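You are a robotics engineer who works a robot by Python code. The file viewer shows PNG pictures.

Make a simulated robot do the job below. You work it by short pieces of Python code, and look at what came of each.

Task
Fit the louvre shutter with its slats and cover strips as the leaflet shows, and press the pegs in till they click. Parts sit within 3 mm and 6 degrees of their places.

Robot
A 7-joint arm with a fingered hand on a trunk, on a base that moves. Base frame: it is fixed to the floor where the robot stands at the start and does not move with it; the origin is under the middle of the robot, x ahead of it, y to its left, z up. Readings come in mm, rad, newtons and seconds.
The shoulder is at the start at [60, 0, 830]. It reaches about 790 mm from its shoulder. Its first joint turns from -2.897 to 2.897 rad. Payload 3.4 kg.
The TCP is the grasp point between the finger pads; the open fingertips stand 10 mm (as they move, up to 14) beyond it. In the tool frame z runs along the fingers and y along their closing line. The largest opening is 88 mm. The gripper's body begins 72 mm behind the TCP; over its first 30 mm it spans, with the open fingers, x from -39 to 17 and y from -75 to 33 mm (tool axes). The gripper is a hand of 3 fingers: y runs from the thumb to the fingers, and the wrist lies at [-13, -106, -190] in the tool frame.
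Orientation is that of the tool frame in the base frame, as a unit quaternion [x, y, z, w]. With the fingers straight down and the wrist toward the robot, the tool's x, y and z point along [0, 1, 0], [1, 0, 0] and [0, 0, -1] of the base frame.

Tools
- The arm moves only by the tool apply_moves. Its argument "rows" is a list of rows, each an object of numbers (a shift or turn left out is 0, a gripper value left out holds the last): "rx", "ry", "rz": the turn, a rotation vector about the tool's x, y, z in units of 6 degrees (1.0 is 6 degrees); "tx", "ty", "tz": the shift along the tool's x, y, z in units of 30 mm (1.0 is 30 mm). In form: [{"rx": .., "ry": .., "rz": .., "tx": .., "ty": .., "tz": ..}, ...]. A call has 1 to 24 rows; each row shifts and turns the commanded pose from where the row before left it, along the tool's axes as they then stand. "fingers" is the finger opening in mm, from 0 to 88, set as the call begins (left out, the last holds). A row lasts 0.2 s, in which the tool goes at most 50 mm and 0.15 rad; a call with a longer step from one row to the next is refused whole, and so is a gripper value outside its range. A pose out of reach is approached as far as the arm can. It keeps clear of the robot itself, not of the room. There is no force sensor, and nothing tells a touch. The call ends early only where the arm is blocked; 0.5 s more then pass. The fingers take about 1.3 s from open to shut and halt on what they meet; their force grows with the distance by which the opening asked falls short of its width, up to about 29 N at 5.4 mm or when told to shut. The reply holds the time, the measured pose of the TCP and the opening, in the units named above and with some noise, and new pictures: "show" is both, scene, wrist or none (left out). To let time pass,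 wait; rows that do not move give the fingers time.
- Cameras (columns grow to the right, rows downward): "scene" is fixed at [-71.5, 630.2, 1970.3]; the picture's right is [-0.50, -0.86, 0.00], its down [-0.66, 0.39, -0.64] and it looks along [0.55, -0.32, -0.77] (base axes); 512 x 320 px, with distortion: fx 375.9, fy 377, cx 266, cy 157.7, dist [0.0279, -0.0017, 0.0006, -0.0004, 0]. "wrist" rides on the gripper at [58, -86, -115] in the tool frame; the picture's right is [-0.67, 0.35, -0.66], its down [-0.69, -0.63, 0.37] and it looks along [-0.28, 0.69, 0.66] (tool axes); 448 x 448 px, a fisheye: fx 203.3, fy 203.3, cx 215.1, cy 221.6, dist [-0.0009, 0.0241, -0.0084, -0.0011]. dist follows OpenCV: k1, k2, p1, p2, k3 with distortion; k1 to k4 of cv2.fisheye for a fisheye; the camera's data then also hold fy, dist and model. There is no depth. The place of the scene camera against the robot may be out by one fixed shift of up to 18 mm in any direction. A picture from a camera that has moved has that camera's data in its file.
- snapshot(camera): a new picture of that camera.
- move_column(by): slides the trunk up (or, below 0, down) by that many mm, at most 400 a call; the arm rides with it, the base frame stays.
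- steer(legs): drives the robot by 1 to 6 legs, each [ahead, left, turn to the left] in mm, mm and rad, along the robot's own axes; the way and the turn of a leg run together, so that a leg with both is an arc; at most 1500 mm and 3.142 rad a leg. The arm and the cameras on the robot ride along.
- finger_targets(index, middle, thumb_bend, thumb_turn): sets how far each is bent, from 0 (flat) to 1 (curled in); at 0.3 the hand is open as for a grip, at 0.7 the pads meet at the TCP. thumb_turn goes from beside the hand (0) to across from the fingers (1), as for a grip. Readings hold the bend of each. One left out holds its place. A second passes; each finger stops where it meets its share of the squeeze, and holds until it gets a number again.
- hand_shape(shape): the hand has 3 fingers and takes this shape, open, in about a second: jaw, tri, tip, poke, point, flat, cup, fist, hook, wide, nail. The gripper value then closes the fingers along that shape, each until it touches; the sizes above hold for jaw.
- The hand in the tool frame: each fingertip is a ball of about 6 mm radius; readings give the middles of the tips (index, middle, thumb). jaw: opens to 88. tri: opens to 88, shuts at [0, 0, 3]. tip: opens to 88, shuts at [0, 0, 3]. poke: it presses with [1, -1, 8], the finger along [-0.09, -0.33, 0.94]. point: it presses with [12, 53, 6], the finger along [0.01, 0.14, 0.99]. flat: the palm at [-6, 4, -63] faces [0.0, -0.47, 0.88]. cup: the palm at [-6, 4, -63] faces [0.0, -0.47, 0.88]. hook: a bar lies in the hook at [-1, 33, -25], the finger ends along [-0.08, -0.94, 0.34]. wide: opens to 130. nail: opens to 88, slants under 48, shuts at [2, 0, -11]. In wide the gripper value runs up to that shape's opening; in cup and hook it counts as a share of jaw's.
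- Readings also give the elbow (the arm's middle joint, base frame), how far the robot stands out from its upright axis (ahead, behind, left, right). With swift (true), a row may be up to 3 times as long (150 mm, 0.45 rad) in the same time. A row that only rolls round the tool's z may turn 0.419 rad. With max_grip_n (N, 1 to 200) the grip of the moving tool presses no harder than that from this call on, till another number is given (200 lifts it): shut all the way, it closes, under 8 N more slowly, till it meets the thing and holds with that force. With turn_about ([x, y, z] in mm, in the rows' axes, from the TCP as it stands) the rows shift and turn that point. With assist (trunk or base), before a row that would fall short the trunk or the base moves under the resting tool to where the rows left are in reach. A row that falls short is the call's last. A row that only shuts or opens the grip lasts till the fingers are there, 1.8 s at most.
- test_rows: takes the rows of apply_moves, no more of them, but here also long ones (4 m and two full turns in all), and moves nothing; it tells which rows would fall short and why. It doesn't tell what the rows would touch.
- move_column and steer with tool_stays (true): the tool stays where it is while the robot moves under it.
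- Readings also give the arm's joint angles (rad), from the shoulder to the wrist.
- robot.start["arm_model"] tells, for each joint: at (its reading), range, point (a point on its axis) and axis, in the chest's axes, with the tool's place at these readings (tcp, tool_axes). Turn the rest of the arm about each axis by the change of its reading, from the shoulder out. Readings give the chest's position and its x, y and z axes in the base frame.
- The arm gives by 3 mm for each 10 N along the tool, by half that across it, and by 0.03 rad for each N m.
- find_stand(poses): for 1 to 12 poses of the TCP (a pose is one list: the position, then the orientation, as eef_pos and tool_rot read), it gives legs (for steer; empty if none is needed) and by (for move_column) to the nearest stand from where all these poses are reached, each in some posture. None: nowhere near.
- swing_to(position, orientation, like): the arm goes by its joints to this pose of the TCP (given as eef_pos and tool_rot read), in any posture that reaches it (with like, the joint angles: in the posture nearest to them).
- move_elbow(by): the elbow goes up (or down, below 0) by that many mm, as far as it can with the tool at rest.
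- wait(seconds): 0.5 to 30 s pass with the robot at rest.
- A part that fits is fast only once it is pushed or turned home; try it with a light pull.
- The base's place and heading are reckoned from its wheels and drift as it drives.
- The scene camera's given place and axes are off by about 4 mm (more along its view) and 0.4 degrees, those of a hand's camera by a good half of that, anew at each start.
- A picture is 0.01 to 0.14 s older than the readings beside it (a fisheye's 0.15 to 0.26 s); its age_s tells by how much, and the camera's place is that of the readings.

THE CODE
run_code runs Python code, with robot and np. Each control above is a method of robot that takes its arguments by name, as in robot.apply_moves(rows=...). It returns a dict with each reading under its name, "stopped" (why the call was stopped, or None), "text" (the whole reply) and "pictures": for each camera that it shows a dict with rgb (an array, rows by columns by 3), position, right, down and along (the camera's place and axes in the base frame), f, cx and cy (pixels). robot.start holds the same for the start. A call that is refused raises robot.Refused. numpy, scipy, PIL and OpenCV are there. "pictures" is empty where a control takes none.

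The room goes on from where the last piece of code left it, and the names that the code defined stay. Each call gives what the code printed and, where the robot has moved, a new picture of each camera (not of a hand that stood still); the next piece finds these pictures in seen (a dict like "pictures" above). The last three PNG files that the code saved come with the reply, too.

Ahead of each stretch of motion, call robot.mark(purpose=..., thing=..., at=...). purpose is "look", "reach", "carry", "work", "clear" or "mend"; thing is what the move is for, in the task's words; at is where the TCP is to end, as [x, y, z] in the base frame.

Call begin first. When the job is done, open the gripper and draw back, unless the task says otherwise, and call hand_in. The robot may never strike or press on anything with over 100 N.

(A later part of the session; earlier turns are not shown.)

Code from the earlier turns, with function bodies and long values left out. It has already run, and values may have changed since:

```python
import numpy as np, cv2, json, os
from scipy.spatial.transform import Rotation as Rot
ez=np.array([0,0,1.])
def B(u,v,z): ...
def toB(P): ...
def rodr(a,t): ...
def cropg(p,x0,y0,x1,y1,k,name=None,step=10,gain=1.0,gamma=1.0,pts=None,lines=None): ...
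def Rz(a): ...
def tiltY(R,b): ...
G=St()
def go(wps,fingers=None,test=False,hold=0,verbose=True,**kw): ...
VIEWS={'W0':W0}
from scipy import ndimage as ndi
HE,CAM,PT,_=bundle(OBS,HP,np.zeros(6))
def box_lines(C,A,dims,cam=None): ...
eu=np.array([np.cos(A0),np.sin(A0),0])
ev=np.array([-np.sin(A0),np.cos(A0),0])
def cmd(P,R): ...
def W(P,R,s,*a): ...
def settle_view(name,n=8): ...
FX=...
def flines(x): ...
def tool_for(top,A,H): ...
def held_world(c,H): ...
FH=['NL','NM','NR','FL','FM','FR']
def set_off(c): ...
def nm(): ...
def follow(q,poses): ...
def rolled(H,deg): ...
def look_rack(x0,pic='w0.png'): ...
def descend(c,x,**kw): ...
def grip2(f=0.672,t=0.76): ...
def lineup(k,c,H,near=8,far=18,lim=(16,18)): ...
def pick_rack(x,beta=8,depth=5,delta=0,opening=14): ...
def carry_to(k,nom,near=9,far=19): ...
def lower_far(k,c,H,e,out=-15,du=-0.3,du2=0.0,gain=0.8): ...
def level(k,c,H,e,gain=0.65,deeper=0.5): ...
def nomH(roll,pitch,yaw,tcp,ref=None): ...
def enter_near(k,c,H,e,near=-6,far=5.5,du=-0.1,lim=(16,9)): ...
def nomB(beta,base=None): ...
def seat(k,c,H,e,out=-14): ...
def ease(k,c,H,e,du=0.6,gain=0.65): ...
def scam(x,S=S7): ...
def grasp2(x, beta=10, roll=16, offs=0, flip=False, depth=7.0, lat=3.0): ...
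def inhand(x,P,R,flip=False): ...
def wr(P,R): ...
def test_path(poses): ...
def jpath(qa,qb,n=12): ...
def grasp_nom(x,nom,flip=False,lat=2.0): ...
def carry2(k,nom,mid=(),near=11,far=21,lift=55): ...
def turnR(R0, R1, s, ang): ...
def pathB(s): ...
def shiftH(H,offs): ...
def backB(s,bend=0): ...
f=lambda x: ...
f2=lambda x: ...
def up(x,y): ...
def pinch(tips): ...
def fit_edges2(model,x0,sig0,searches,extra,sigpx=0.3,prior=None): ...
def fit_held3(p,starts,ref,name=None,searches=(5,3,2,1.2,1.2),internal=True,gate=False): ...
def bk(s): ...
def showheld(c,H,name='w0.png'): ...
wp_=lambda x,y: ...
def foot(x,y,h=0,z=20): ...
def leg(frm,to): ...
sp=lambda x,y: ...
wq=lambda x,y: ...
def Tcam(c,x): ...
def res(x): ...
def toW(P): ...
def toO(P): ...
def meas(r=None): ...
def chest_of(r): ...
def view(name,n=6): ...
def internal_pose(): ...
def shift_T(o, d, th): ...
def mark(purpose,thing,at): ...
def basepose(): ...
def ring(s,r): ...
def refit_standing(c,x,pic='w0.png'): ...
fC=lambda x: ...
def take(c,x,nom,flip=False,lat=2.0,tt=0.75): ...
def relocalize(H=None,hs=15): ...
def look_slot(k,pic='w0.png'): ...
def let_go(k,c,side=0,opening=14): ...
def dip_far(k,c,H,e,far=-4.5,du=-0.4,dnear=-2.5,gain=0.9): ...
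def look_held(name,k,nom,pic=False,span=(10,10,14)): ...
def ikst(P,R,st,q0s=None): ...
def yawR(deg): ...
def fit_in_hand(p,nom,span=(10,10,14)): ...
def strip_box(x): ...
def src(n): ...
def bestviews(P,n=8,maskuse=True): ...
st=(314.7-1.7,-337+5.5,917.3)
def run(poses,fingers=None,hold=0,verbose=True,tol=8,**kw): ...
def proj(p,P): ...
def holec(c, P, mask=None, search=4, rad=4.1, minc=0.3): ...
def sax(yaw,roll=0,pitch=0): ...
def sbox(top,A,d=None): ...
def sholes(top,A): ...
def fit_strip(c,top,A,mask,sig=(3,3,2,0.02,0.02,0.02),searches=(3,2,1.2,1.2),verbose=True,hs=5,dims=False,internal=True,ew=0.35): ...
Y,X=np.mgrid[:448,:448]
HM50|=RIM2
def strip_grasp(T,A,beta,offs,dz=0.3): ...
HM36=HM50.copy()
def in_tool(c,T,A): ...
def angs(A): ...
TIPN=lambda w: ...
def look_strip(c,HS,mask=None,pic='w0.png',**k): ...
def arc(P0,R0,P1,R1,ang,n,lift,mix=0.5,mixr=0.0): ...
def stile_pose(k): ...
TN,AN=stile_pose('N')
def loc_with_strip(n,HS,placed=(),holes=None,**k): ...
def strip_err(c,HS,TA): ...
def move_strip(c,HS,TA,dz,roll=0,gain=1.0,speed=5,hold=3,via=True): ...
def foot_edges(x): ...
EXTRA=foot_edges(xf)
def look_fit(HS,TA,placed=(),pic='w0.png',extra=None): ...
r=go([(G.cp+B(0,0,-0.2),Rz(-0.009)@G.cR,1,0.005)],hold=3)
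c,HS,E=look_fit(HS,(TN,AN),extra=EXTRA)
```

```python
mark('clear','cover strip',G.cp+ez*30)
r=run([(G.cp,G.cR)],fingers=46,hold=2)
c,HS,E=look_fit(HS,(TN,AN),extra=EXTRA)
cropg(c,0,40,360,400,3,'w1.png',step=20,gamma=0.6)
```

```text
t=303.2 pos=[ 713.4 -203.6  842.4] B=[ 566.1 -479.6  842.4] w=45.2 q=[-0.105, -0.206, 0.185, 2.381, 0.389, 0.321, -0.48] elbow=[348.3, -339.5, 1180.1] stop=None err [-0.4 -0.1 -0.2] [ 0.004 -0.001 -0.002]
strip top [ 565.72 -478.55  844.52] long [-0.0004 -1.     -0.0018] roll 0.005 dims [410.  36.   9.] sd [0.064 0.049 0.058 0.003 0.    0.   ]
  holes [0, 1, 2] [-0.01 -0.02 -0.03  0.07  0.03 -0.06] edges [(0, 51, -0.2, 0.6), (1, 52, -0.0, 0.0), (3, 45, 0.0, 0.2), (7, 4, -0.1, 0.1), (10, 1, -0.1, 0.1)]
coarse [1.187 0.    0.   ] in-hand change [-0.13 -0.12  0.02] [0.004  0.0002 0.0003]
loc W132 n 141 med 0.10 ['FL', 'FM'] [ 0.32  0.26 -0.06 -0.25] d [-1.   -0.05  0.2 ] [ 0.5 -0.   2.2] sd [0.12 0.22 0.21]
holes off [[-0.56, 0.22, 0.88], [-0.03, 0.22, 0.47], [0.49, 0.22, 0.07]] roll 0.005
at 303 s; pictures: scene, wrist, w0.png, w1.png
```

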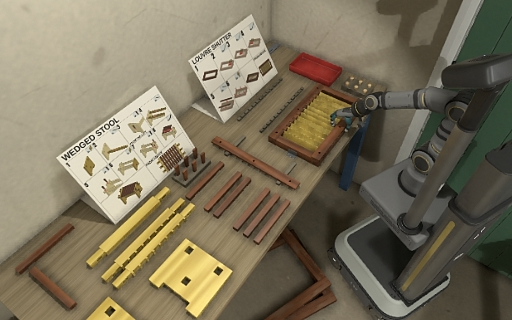

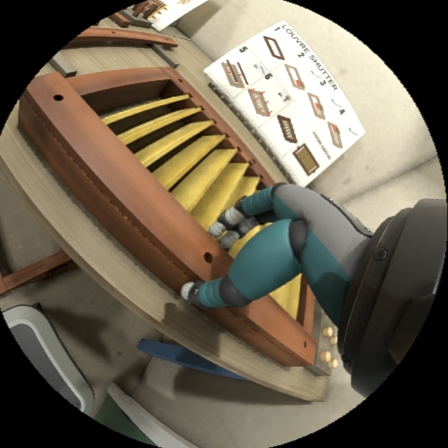

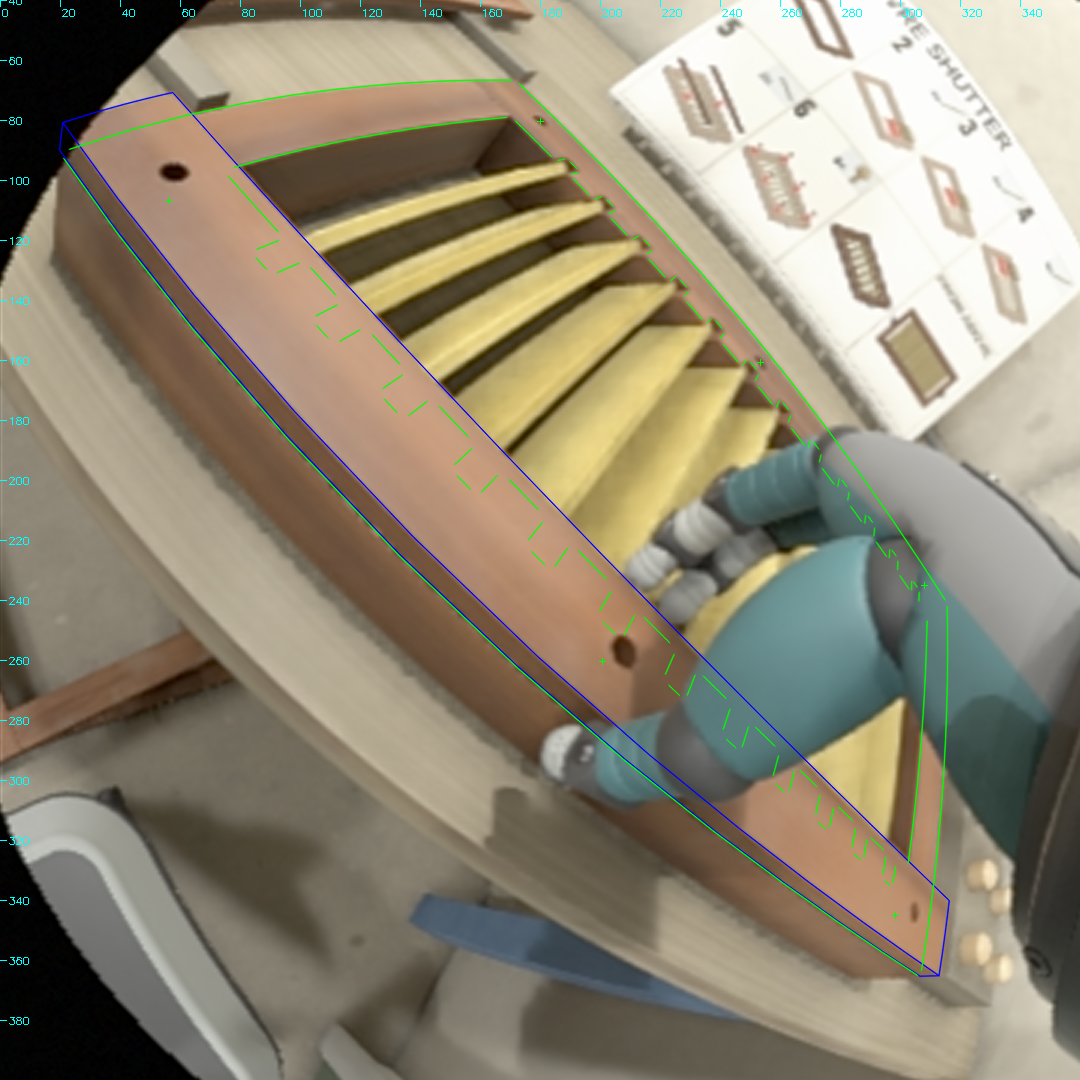

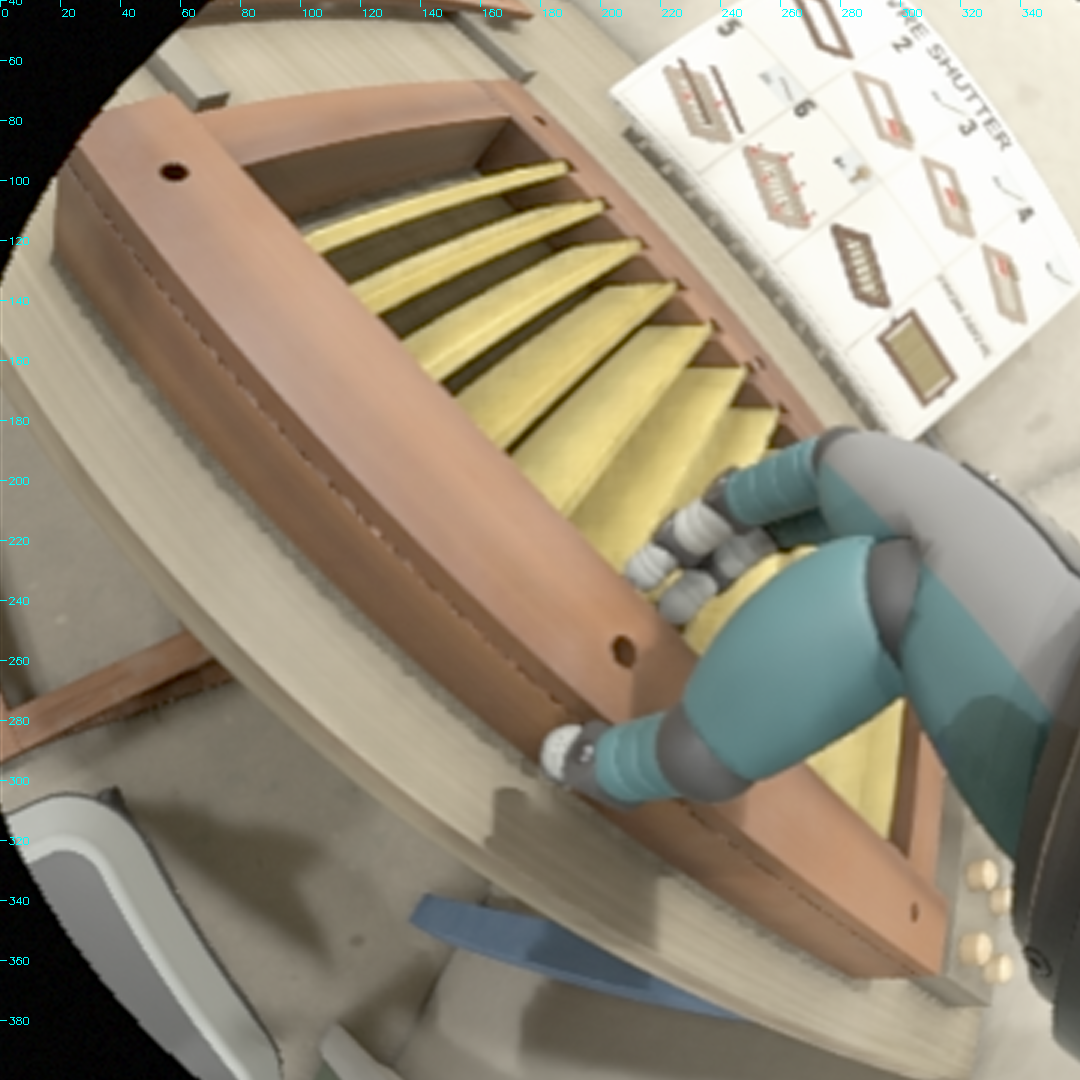

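```python
STR={'N':held_world(c,HS)}
T1=B(763.6,-142.0,820.6); A1=sax(-0.004)
Pg,Rg=strip_grasp(T1,A1,-20,12,dz=0)
G.off=B(-0.5,-0.2,-1.8); G.offR=np.eye(3)
Pp=Pg+ez*21
lift=[(G.cp+ez*z,G.cR) for z in(4,11,20)]
poses=lift+arc(lift[-1][0],G.cR,*cmd(Pp,Rg),np.pi/2,18,28,mix=0.8,mixr=0.5)
q=np.array(G.last['joint angles'])
for (q_,e_),(P,R) in list(zip(follow(q,poses),poses))[::2]: print(toB(P).round(0),q_.round(2),round(e_,2),round(np.linalg.norm(wr(P,R)-B(203,-462,917))))
r=test_path(poses)
if 'every row' in r['text']:
    mark('reach','cover strip',T1)
    r=run(poses,hold=3)
    n=nm(); c=settle_view(n); print(n)
    T,A=fit_strip(c,T1,A1,HM50,sig=(3,3,2,0.005,0.005,0.02),hs=7)
    cropg(c,0,0,448,448,2.4,'w0.png',step=20,lines=box_lines(*sbox(T,A),c),pts=sholes(T,A))
```

```text
[ 566. -479.  847.] [-0.1  -0.22  0.19  2.38  0.38  0.33 -0.48] 0.0 281
[ 566. -479.  863.] [-0.08 -0.25  0.2   2.35  0.36  0.39 -0.44] 0.0 288
[ 576. -463.  873.] [-0.13 -0.23  0.19  2.29  0.37  0.44 -0.52] 0.0 302
[ 593. -430.  879.] [-0.19 -0.16  0.22  2.21  0.37  0.46 -0.6 ] 0.0 323
[ 617. -387.  882.] [-0.25 -0.05  0.27  2.09  0.36  0.48 -0.69] 0.0 350
[ 644. -337.  882.] [-0.31  0.1   0.33  1.93  0.32  0.49 -0.78] 0.01 385
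[ 673. -284.  879.] [-0.37  0.27  0.38  1.73  0.26  0.52 -0.87] 0.01 425
[ 700. -234.  873.] [-0.44  0.46  0.42  1.51  0.19  0.58 -0.98] 0.01 466
[ 723. -191.  865.] [-0.5   0.65  0.46  1.27  0.13  0.67 -1.11] 0.01 504
[ 741. -159.  856.] [-0.56  0.83  0.5   1.03  0.09  0.77 -1.23] 0.01 533
[ 750. -142.  843.] [-0.6   0.95  0.53  0.87  0.08  0.84 -1.35] 0.0 549
21 every row is in reach
fingertips at the last pose, as now bent (base frame): [[722.0, 196.0, 838.0], [733.0, 201.0, 843.0], [750.0, 144.0, 840.0]]
t=308.8 pos=[742.5 179.1 842.6] B=[ 750.3 -143.   842.6] w=45.2 q=[-0.593, 0.955, 0.538, 0.866, 0.065, 0.838, -1.339] elbow=[548.8, -203.6, 1044.0] stop=None err [ 0.2 -1.2 -0.3] [ 0.003  0.003 -0.004]
W133
strip top [ 763.53 -143.52  821.34] long [ 0.9999 -0.0116 -0.0022] roll 0.001 dims [410.  36.   9.] sd [0.068 0.049 0.062 0.003 0.001 0.   ]
  holes [0, 1, 2] [-0.06  0.02  0.01  0.   -0.2   0.16] edges [(0, 45, -0.0, 0.1), (1, 46, -0.1, 0.1), (3, 45, -0.1, 0.1), (7, 3, -0.1, 0.1), (10, 1, -0.2, 0.2)]
at 309 s; pictures: scene, wrist, w0.png
```

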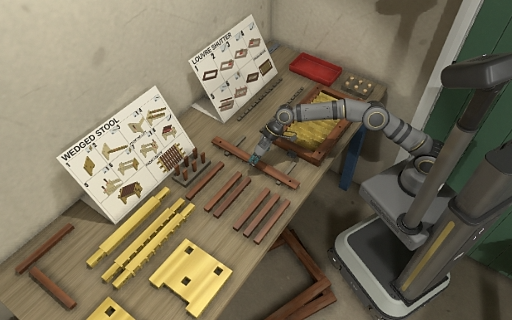

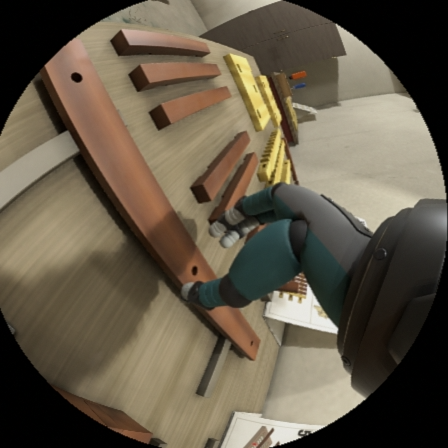

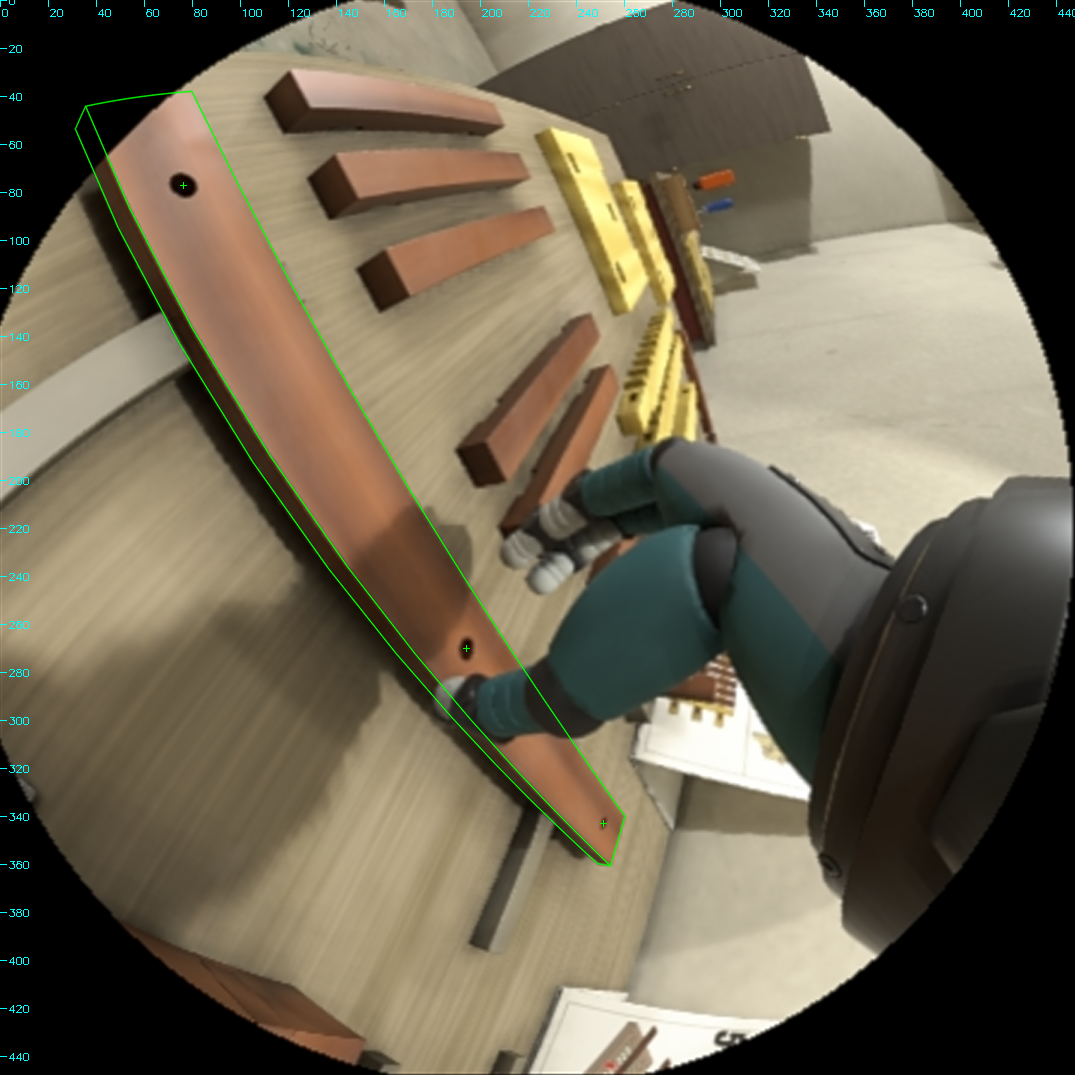

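```python
def strip_grasp2(T,A,beta,depth=4.4,x0=0.0):
    yaw=np.arctan2(A[:,0]@ev,A[:,0]@eu); R=rodr(ez,yaw)@tiltY(yawR(90),beta); tp=TIPN(33)@R.T
    P=T-A[:,0]*(tp[2]@A[:,0]-x0)+A[:,1]*0.7; P[2]=T[2]-depth-tp[:2,2].mean(); return P,R
Pg,Rg=strip_grasp2(T,A,-19)
print(toB(Pg),ikst(Pg,Rg,st)[1])
set_off(c); G.off=G.off+B(-0.4,0.3,-1.2)
r=go([W(Pg+ez*9,Rg,6,0.05),W(Pg,Rg,4)],hold=3)
n=nm(); c=settle_view(n); print(n)
T,A=fit_strip(c,T,A,HM36,sig=(3,3,2,0.005,0.005,0.02))
print('tips in strip',((c['tp2']+TIPN(45)@c['tR2'].T-T)@A).round(1))
cropg(c,0,0,448,448,2.4,'w0.png',step=20,lines=box_lines(*sbox(T,A),c),pts=sholes(T,A))
```

```text
[ 762.90166267 -142.81445152  819.44249927] 555.8045499480214
t=310.7 pos=[752.7 186.5 821. ] B=[ 762.7 -140.4  821. ] w=45.2 q=[-0.628, 1.061, 0.524, 0.728, 0.049, 0.878, -1.351] elbow=[555.1, -186.9, 1019.1] stop=None err [-0.8  1.8 -0.2] [-0.003 -0.004  0.003]
W134
strip top [ 763.69 -141.69  820.82] long [ 0.9999 -0.0105 -0.001 ] roll -0.001 dims [410.  36.   9.] sd [0.228 0.182 0.207 0.003 0.001 0.001]
  holes [1, 2] [-0.21  0.1  -0.16  0.11] edges [(0, 44, -0.0, 0.1), (1, 49, -0.1, 0.1), (3, 40, -0.15, 0.2), (7, 3, -0.0, 0.0), (10, 1, 0.0, 0.0)]
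tips in strip [[ -4.4  29.7  -5. ]
 [  9.   30.1  -0.1]
 [  0.3 -28.1  -2.5]]
at 311 s; pictures: scene, wrist, w0.png
```

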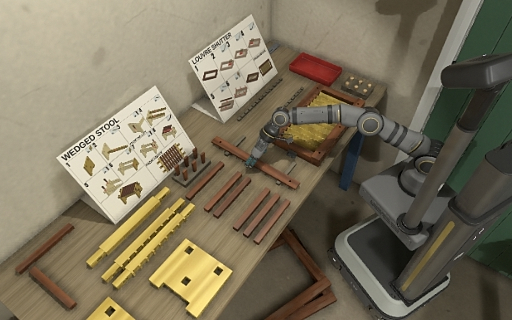

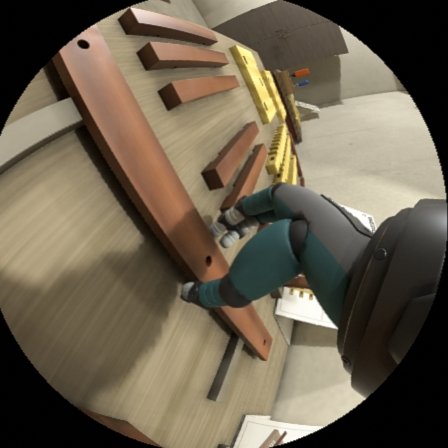

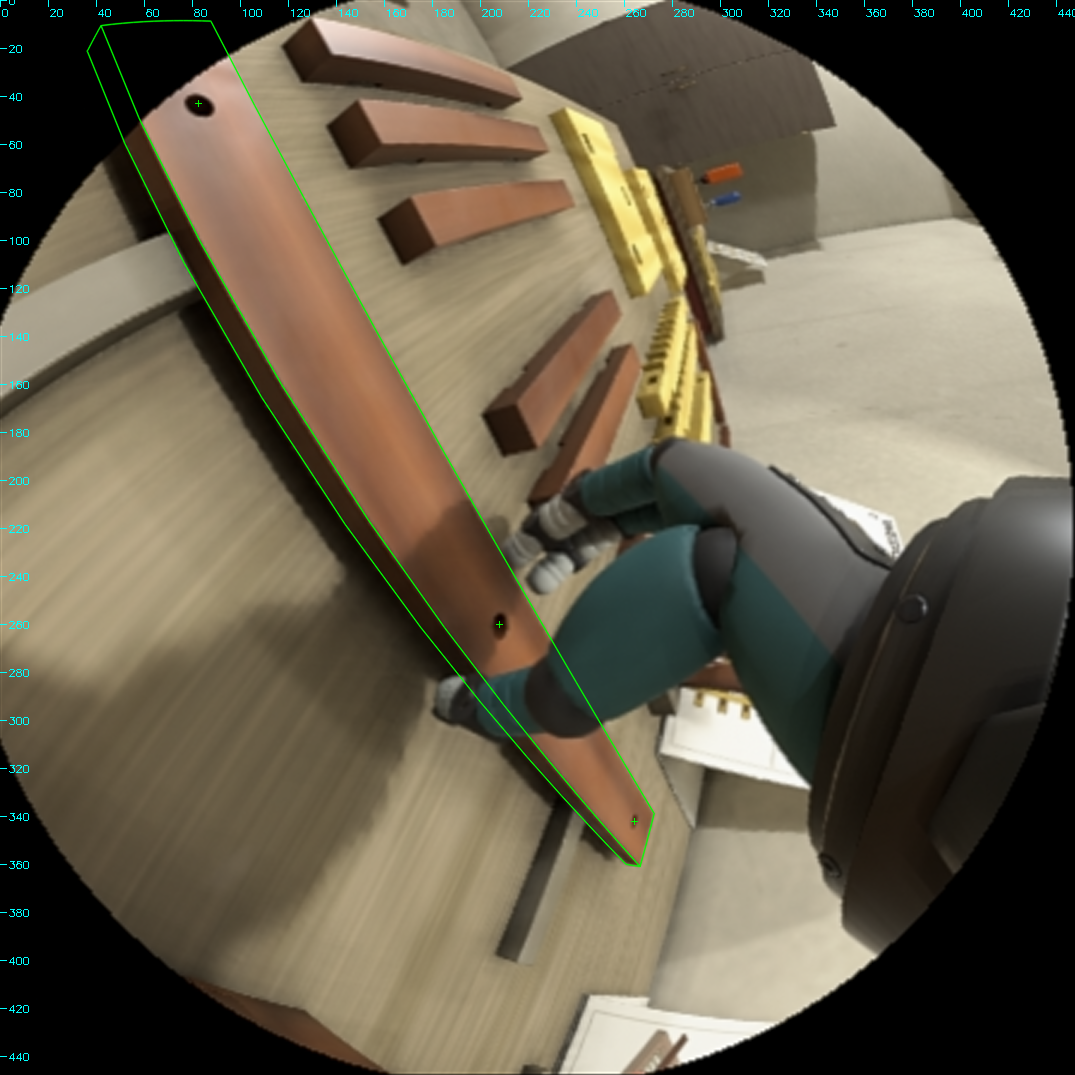

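```python
blk=(VIEWS['W134']['rgb'].sum(2)<14)&(np.hypot(X-215,Y-222)>205); lab,nl=ndi.label(blk); big=np.isin(lab,[i for i in range(1,nl+1) if (lab==i).sum()>300])
print(np.hypot(X-215.1,Y-221.6)[big].min(),np.hypot(X-215.1,Y-221.6)[~big].max())
RIM3=cv2.dilate(big.astype(np.uint8),np.ones((5,5),np.uint8))
def fixrim(M):
    M=M.copy(); M[(np.hypot(X-223.5,Y-223.5)>218)&~((X>330)&(Y>180))]=0; return M|RIM3
HM36=fixrim(HM36); HM50=fixrim(HM50)
r=go([(G.cp+B(0,0,-1.7),G.cR,2)],hold=3)
n=nm(); c=settle_view(n); print(n)
T,A=fit_strip(c,T,A,HM36,sig=(3,3,2,0.005,0.005,0.02))
print('tips in strip',((c['tp2']+TIPN(45)@c['tR2'].T-T)@A).round(1))
```

```text
231.7256351809182 233.65694939376402
t=311.6 pos=[753.6 186.9 820.8] B=[ 763.6 -140.4  820.8] w=45.2 q=[-0.63, 1.07, 0.522, 0.719, 0.049, 0.88, -1.353] elbow=[553.0, -188.1, 1018.1] stop=None err [0.2 1.8 1.3] [-0.005 -0.003  0.003]
W135
strip top [ 764.26 -141.49  821.2 ] long [ 0.9999 -0.0116 -0.0007] roll 0.003 dims [410.  36.   9.] sd [0.079 0.048 0.055 0.002 0.001 0.   ]
  holes [0, 1, 2] [-0.06  0.   -0.29  0.19 -0.19  0.1 ] edges [(0, 48, -0.1, 0.2), (1, 50, -0.1, 0.1), (3, 41, -0.1, 0.1), (7, 3, -0.0, 0.0), (10, 1, 0.0, 0.0)]
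tips in strip [[ -4.2  29.4  -6.6]
 [  9.2  29.9  -1.8]
 [  0.6 -28.4  -3.9]]
at 312 s; pictures: scene, wrist
```

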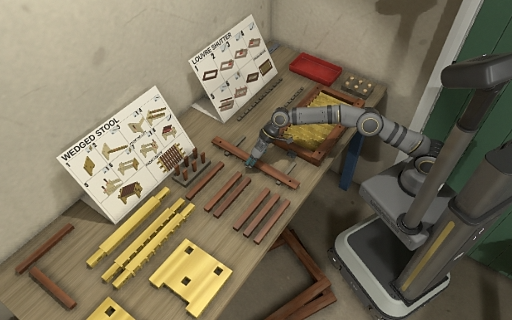

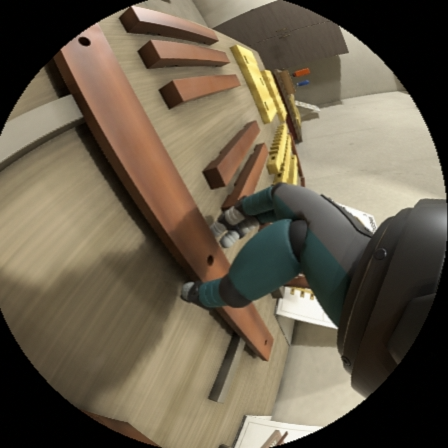

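```python
mark('carry','cover strip',PT['FM']+B(0,0,9))
r=run([(G.cp,G.cR)],fingers=29,hold=2)
print(r['fingertips'])
n=nm(); c=settle_view(n)
T,A=fit_strip(c,T,A,HM36,sig=(3,3,3,0.02,0.02,0.03),hs=8); HS0=HS=in_tool(c,T,A)
print('tips in strip',((c['tp2']+TIPN(32)@c['tR2'].T-T)@A).round(1))
r=go([(G.cp+B(-1,-0.5,8),G.cR,4),(G.cp+B(-16,-14,42),G.cR,10)],hold=3)
n=nm(); c=settle_view(n); print(n,r['fingertips'])
HS=look_strip(c,HS)
T,A=held_world(c,HS); print('tips in strip',((c['tp2']+TIPN(32)@c['tR2'].T-T)@A).round(1))
```

```text
t=313.4 pos=[753.6 187.  820.9] B=[ 763.7 -140.3  820.9] w=30.2 q=[-0.63, 1.07, 0.524, 0.719, 0.049, 0.88, -1.354] elbow=[553.0, -188.1, 1018.1] stop=None err [0.2 1.9 1.4] [-0.003 -0.004  0.003]
[[4.9, 20.9, 4.0], [-9.2, 21.8, 2.2], [-0.3, -23.0, 2.3]]
strip top [ 764.63 -140.65  821.42] long [ 1.     -0.0026 -0.0022] roll 0.001 dims [410.  36.   9.] sd [0.068 0.047 0.052 0.002 0.001 0.   ]
  holes [0, 1, 2] [-0.01  0.    0.03 -0.02 -0.24  0.14] edges [(0, 48, -0.0, 0.1), (1, 50, -0.0, 0.1), (3, 41, -0.0, 0.1), (7, 3, 0.0, 0.0), (10, 1, -0.2, 0.2)]
tips in strip [[ -4.3  22.3  -6.6]
 [  9.1  22.6  -1.7]
 [  0.  -22.6  -4.1]]
t=315.7 pos=[745.4 165.4 862.2] B=[ 747.3 -156.7  862.2] w=29.9 q=[-0.564, 0.913, 0.546, 0.873, 0.07, 0.888, -1.335] elbow=[551.3, -210.2, 1053.4] stop=None err [-0.1 -0.4  0.7] [-0.005 -0.003  0.003]
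W137 [[5.5, 21.0, 3.7], [-9.2, 21.8, 2.2], [0.5, -23.3, 3.0]]
strip top [ 748.06 -155.84  861.79] long [ 0.9619  0.0721 -0.2636] roll -0.078 dims [410.  36.   9.] sd [1.182 0.894 0.759 0.013 0.002 0.003]
  holes [1, 2] [-0.02  0.01  0.07 -0.03] edges [(0, 3, -0.09, 0.92), (1, 7, 0.76, 0.76), (3, 5, 0.3, 0.49), (7, 3, 0.87, 0.87)]
coarse [1.002 0.18  0.018] in-hand change [-0.01  0.32 -1.07] [-0.0914  0.262   0.0881]
tips in strip [[ -1.   22.6  -4.2]
 [ 10.6  21.2   4. ]
 [ -0.9 -22.5  -5.2]]
at 316 s; pictures: scene, wrist, w0.png
```

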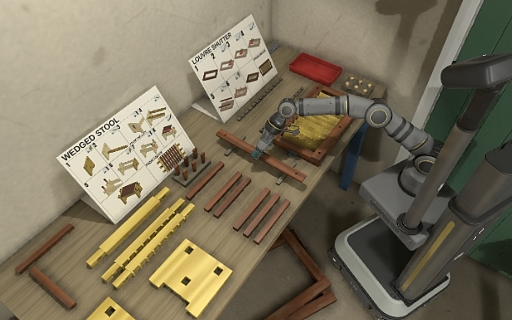

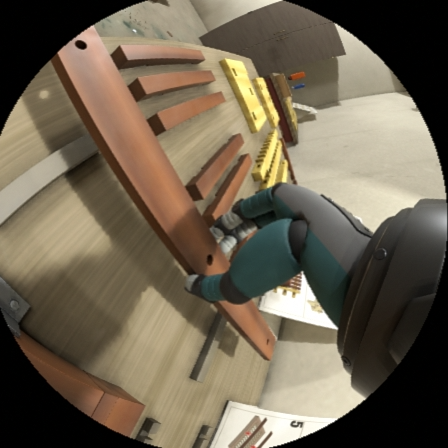

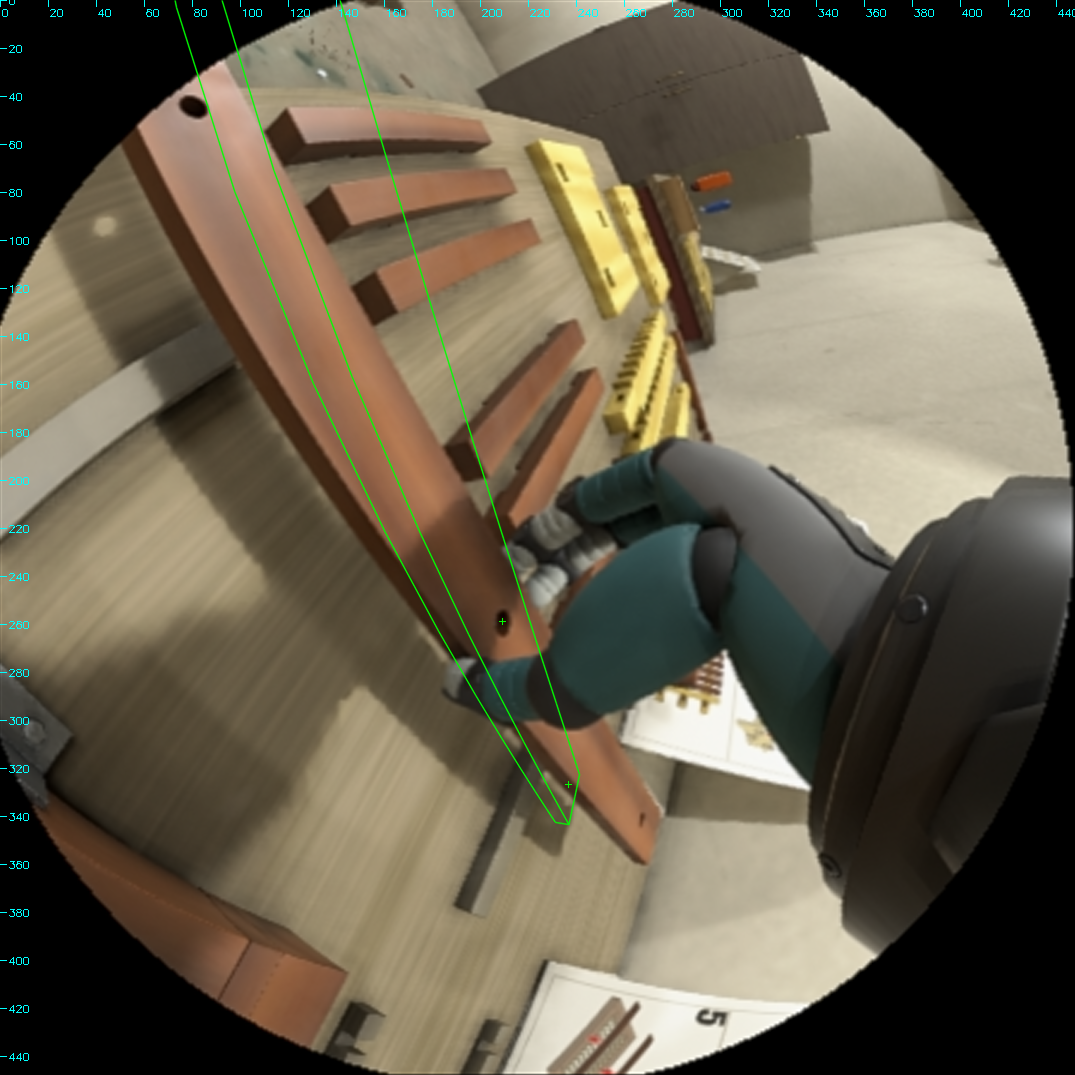

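```python
def look_strip(c,HS,mask=None,pic='w0.png',**k):
    mask=HM36 if mask is None else mask
    T,A=held_world(c,HS); best=None
    g=ndi.gaussian_filter(c['rgb'][...,0].astype(float),0.7); t=np.linspace(0,2*np.pi,8,endpoint=False)
    for pt in np.arange(-0.15,0.151,0.006):
        for yw in np.arange(-0.06,0.061,0.006):
            A2=A@Rz(yw)@rodr(np.array([0,1.,0]),pt); Hh=sholes(T,A2)[[0,2]]; D=8*(np.cos(t)[:,None]*A2[:,0]+np.sin(t)[:,None]*A2[:,1])
            uv=proj(c,np.vstack([Hh,(Hh[:,None]+D).reshape(-1,3)])); I=ndi.map_coordinates(g,[uv[:,1],uv[:,0]],order=1,mode='nearest')
            ui=np.clip(np.round(uv).astype(int),0,447); bad=RIM3[ui[:,1],ui[:,0]]>0; I=np.where(bad,255,I)
            sc=np.clip(1-I[:2]/np.maximum(I[2:].reshape(2,8).min(1),20),0,1).sum()-0.3*abs(pt)-0.5*abs(yw)
            if best is None or sc>best[0]: best=(sc,A2,pt,yw)
    T,A=fit_strip(c,T,best[1],mask,**{**dict(sig=(3,3,3,0.05,0.03,0.03),hs=4),**k}); H2=in_tool(c,T,A)
    print('coarse',np.round([best[0],best[2],best[3]],3),'in-hand change',(HS[1].T@(H2[0]-HS[0])).round(2),Rot.from_matrix(HS[1].T@H2[1]).as_rotvec().round(4))
    if pic: cropg(c,0,0,448,448,2.4,pic,step=20,lines=box_lines(*sbox(T,A),c),pts=sholes(T,A))
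    return H2
HS=look_strip(c,HS0)
T,A=held_world(c,HS); print('tips in strip',((c['tp2']+TIPN(32)@c['tR2'].T-T)@A).round(1))
TF,AF=stile_pose('F'); print(toB(TF),angs(AF))
Pn,Rn=tool_for(TF+ez*20,AF,HS)
G.off=B(-0.5,-0.5,0.5); G.offR=np.eye(3)
poses=arc(G.cp,G.cR,*cmd(Pn,Rn),-np.pi/2,19,22,mix=0.8,mixr=0.8)
q=np.array(G.last['joint angles'])
for (q_,e_),(P,R) in list(zip(follow(q,poses),poses))[::2]:
    Ts,As=P+R@HS[0],R@HS[1]
    print(toB(P).round(0),q_.round(2),round(np.linalg.norm(wr(P,R)-B(203,-462,917))),toB(Ts+205*As[:,0]).round(0),toB(Ts-205*As[:,0]).round(0))
r=test_path(poses)
```

```text
strip top [ 747.69 -156.53  862.49] long [ 0.9999 -0.0051  0.0161] roll -0.004 dims [410.  36.   9.] sd [0.074 0.051 0.057 0.003 0.001 0.001]
  holes [0, 1, 2] [ 0.05  0.01  0.09 -0.12 -0.22  0.21] edges [(0, 48, 0.2, 0.2), (1, 50, -0.1, 0.1), (3, 40, -0.1, 0.2), (7, 3, -0.5, 0.5), (10, 1, -0.2, 0.2)]
coarse [ 1.076 -0.018  0.006] in-hand change [-0.38 -0.37 -0.37] [-0.0041 -0.0174 -0.0021]
tips in strip [[ -4.   22.6  -6. ]
 [  9.4  22.9  -1.4]
 [  0.4 -22.3  -3.8]]
[ 769.163268   -478.6808832   844.25062556] [-1.57058729  0.          0.        ]
[ 748. -162.  867.] [-0.55  0.88  0.54  0.91  0.08  0.87 -1.31] 546 [ 953. -169.  870.] [ 543. -155.  865.]
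[ 749. -184.  874.] [-0.51  0.79  0.52  1.03  0.09  0.8  -1.24] 534 [ 952. -213.  877.] [ 547. -155.  872.]
[ 752. -217.  879.] [-0.47  0.69  0.46  1.17  0.09  0.71 -1.11] 517 [ 947. -279.  882.] [ 556. -156.  878.]
[ 755. -259.  882.] [-0.46  0.58  0.37  1.3   0.08  0.62 -0.95] 500 [ 934. -359.  885.] [ 575. -160.  882.]
[ 758. -305.  884.] [-0.49  0.5   0.24  1.39  0.03  0.56 -0.74] 486 [ 910. -443.  887.] [ 605. -169.  884.]
[ 761. -352.  884.] [-0.56  0.46  0.08  1.44 -0.05  0.53 -0.5 ] 477 [ 878. -521.  886.] [ 644. -185.  884.]
[ 764. -397.  881.] [-0.63  0.45 -0.07  1.46 -0.14  0.53 -0.26] 475 [ 843. -586.  883.] [ 685. -208.  882.]
[ 767. -435.  877.] [-0.68  0.48 -0.2   1.45 -0.2   0.55 -0.07] 476 [ 809. -636.  879.] [ 724. -235.  878.]
[ 769. -463.  872.] [-0.71  0.51 -0.28  1.43 -0.24  0.58  0.06] 480 [ 783. -668.  873.] [ 754. -259.  873.]
[ 770. -478.  863.] [-0.72  0.54 -0.32  1.42 -0.25  0.58  0.13] 481 [ 770. -683.  864.] [ 770. -273.  864.]
19 every row is in reach
fingertips at the last pose, as now bent (base frame): [[910.0, -116.0, 858.0], [917.0, -127.0, 863.0], [872.0, -137.0, 860.0]]
at 316 s; pictures: scene, wrist, w0.png
```

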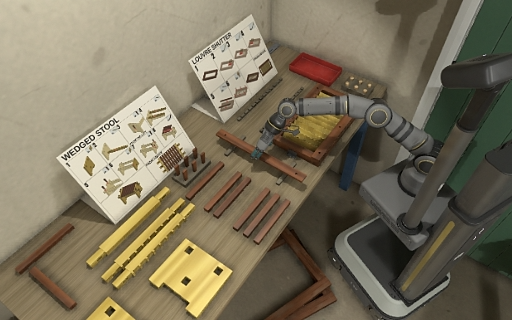

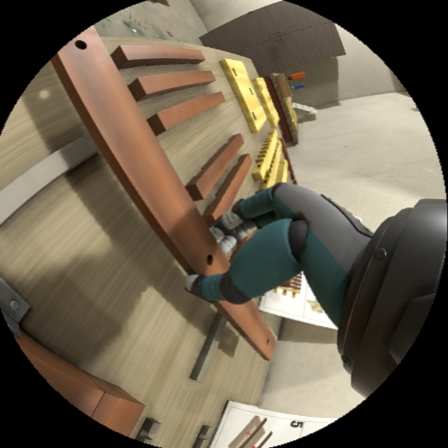

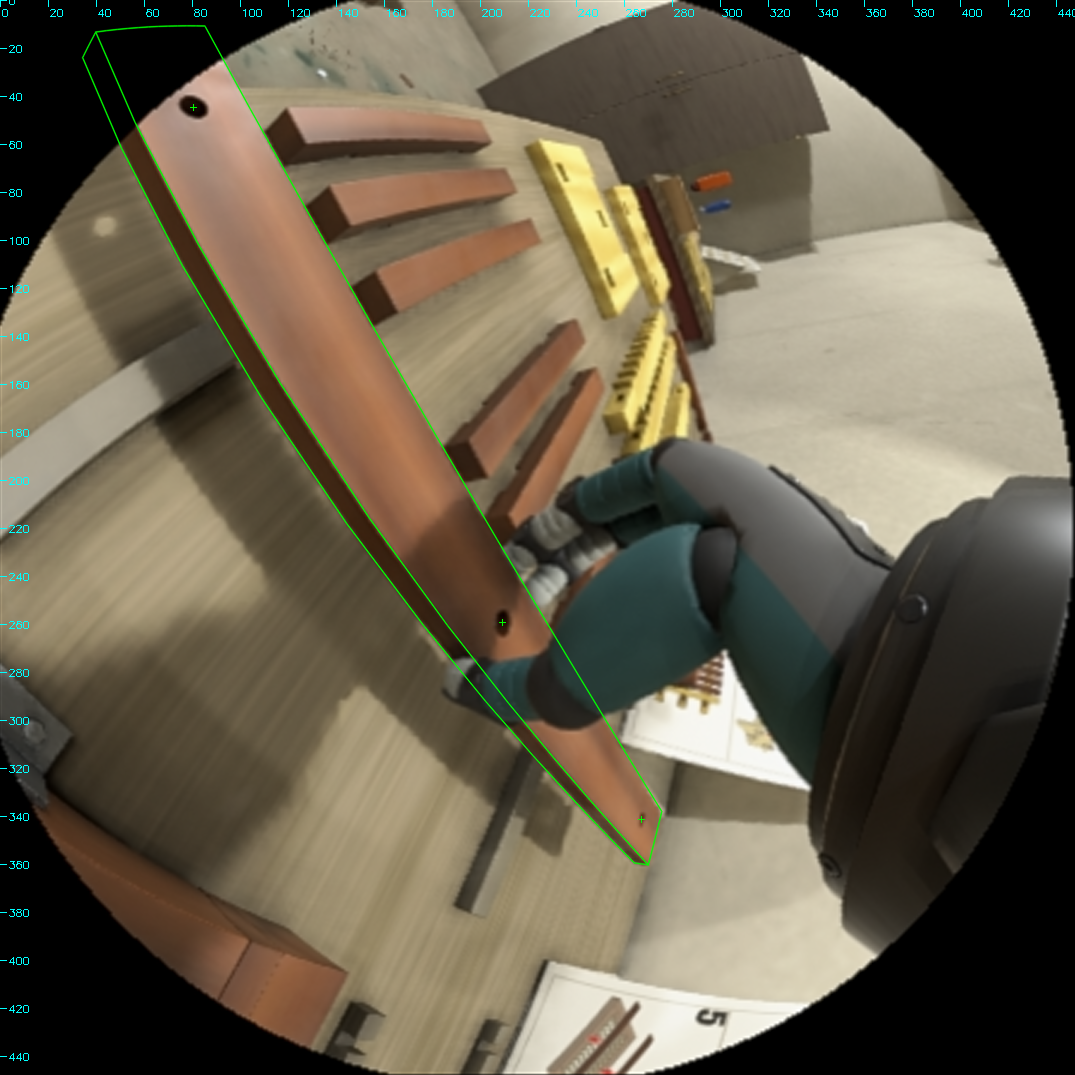

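```python
Pn,Rn=tool_for(TF+ez*28,AF,HS)
poses=arc(G.cp,G.cR,*cmd(Pn,Rn),-np.pi/2,19,16,mix=0.8,mixr=0.8)
r=run(poses,hold=4)
def look_fit(HS,TA,placed=(),pic='w0.png',extra=None):
    n=nm(); c=settle_view(n); HS=look_strip(c,HS,pic=None); c=loc_with_strip(n,HS,placed,sig=(2,.008),extra=extra,searches=(2.2,1.4,1.2,1.2)); E=strip_err(c,HS,TA); T,A=held_world(c,HS)
    if pic: cropg(c,0,0,400,420,2.6,pic,step=20,gamma=0.7,lines=[(l,(0,0,255)) for l in box_lines(*sbox(T,A),c)]+flines(FX),pts=np.array([PT[k] for k in FH]))
    return c,HS,E
c,HS,E=look_fit(HS,(TF,AF),placed=[STR['N']])
cropg(c,0,0,400,420,2.6,'w1.png',step=20,gamma=0.7)
```

```text
t=320.9 pos=[ 900.3 -117.7  873. ] B=[ 771.7 -478.4  873. ] w=31.1 q=[-0.742, 0.538, -0.351, 1.395, -0.211, 0.604, 0.096] elbow=[497.8, -247.7, 1126.1] stop=None err [ 1.7 -0.4  2.4] [ 0.001  0.001 -0.001]
strip top [ 770.91 -477.78  873.47] long [-0.0065 -0.9999  0.015 ] roll 0.006 dims [410.  36.   9.] sd [0.266 0.105 0.119 0.003 0.001 0.001]
  holes [0, 2] [-0.04  0.02 -0.08  0.05] edges [(0, 47, 0.0, 0.1), (1, 49, -0.0, 0.0), (3, 42, -0.0, 0.1), (7, 3, -0.0, 0.1), (10, 1, 0.1, 0.1)]
coarse [ 1.079 -0.012 -0.   ] in-hand change [-0.45 -0.17 -0.3 ] [ 0.0066 -0.0152 -0.0062]
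loc W138 n 48 med 0.11 [] [] d [ 1.05 -1.37  1.28] [ 8.6  0.9 -2.4] sd [1.1  1.42 1.21]
holes off [[4.34, -0.49, 29.41], [2.79, -0.48, 30.5], [1.25, -0.47, 31.59]] roll 0.005
at 321 s; pictures: scene, wrist, w0.png, w1.png
```

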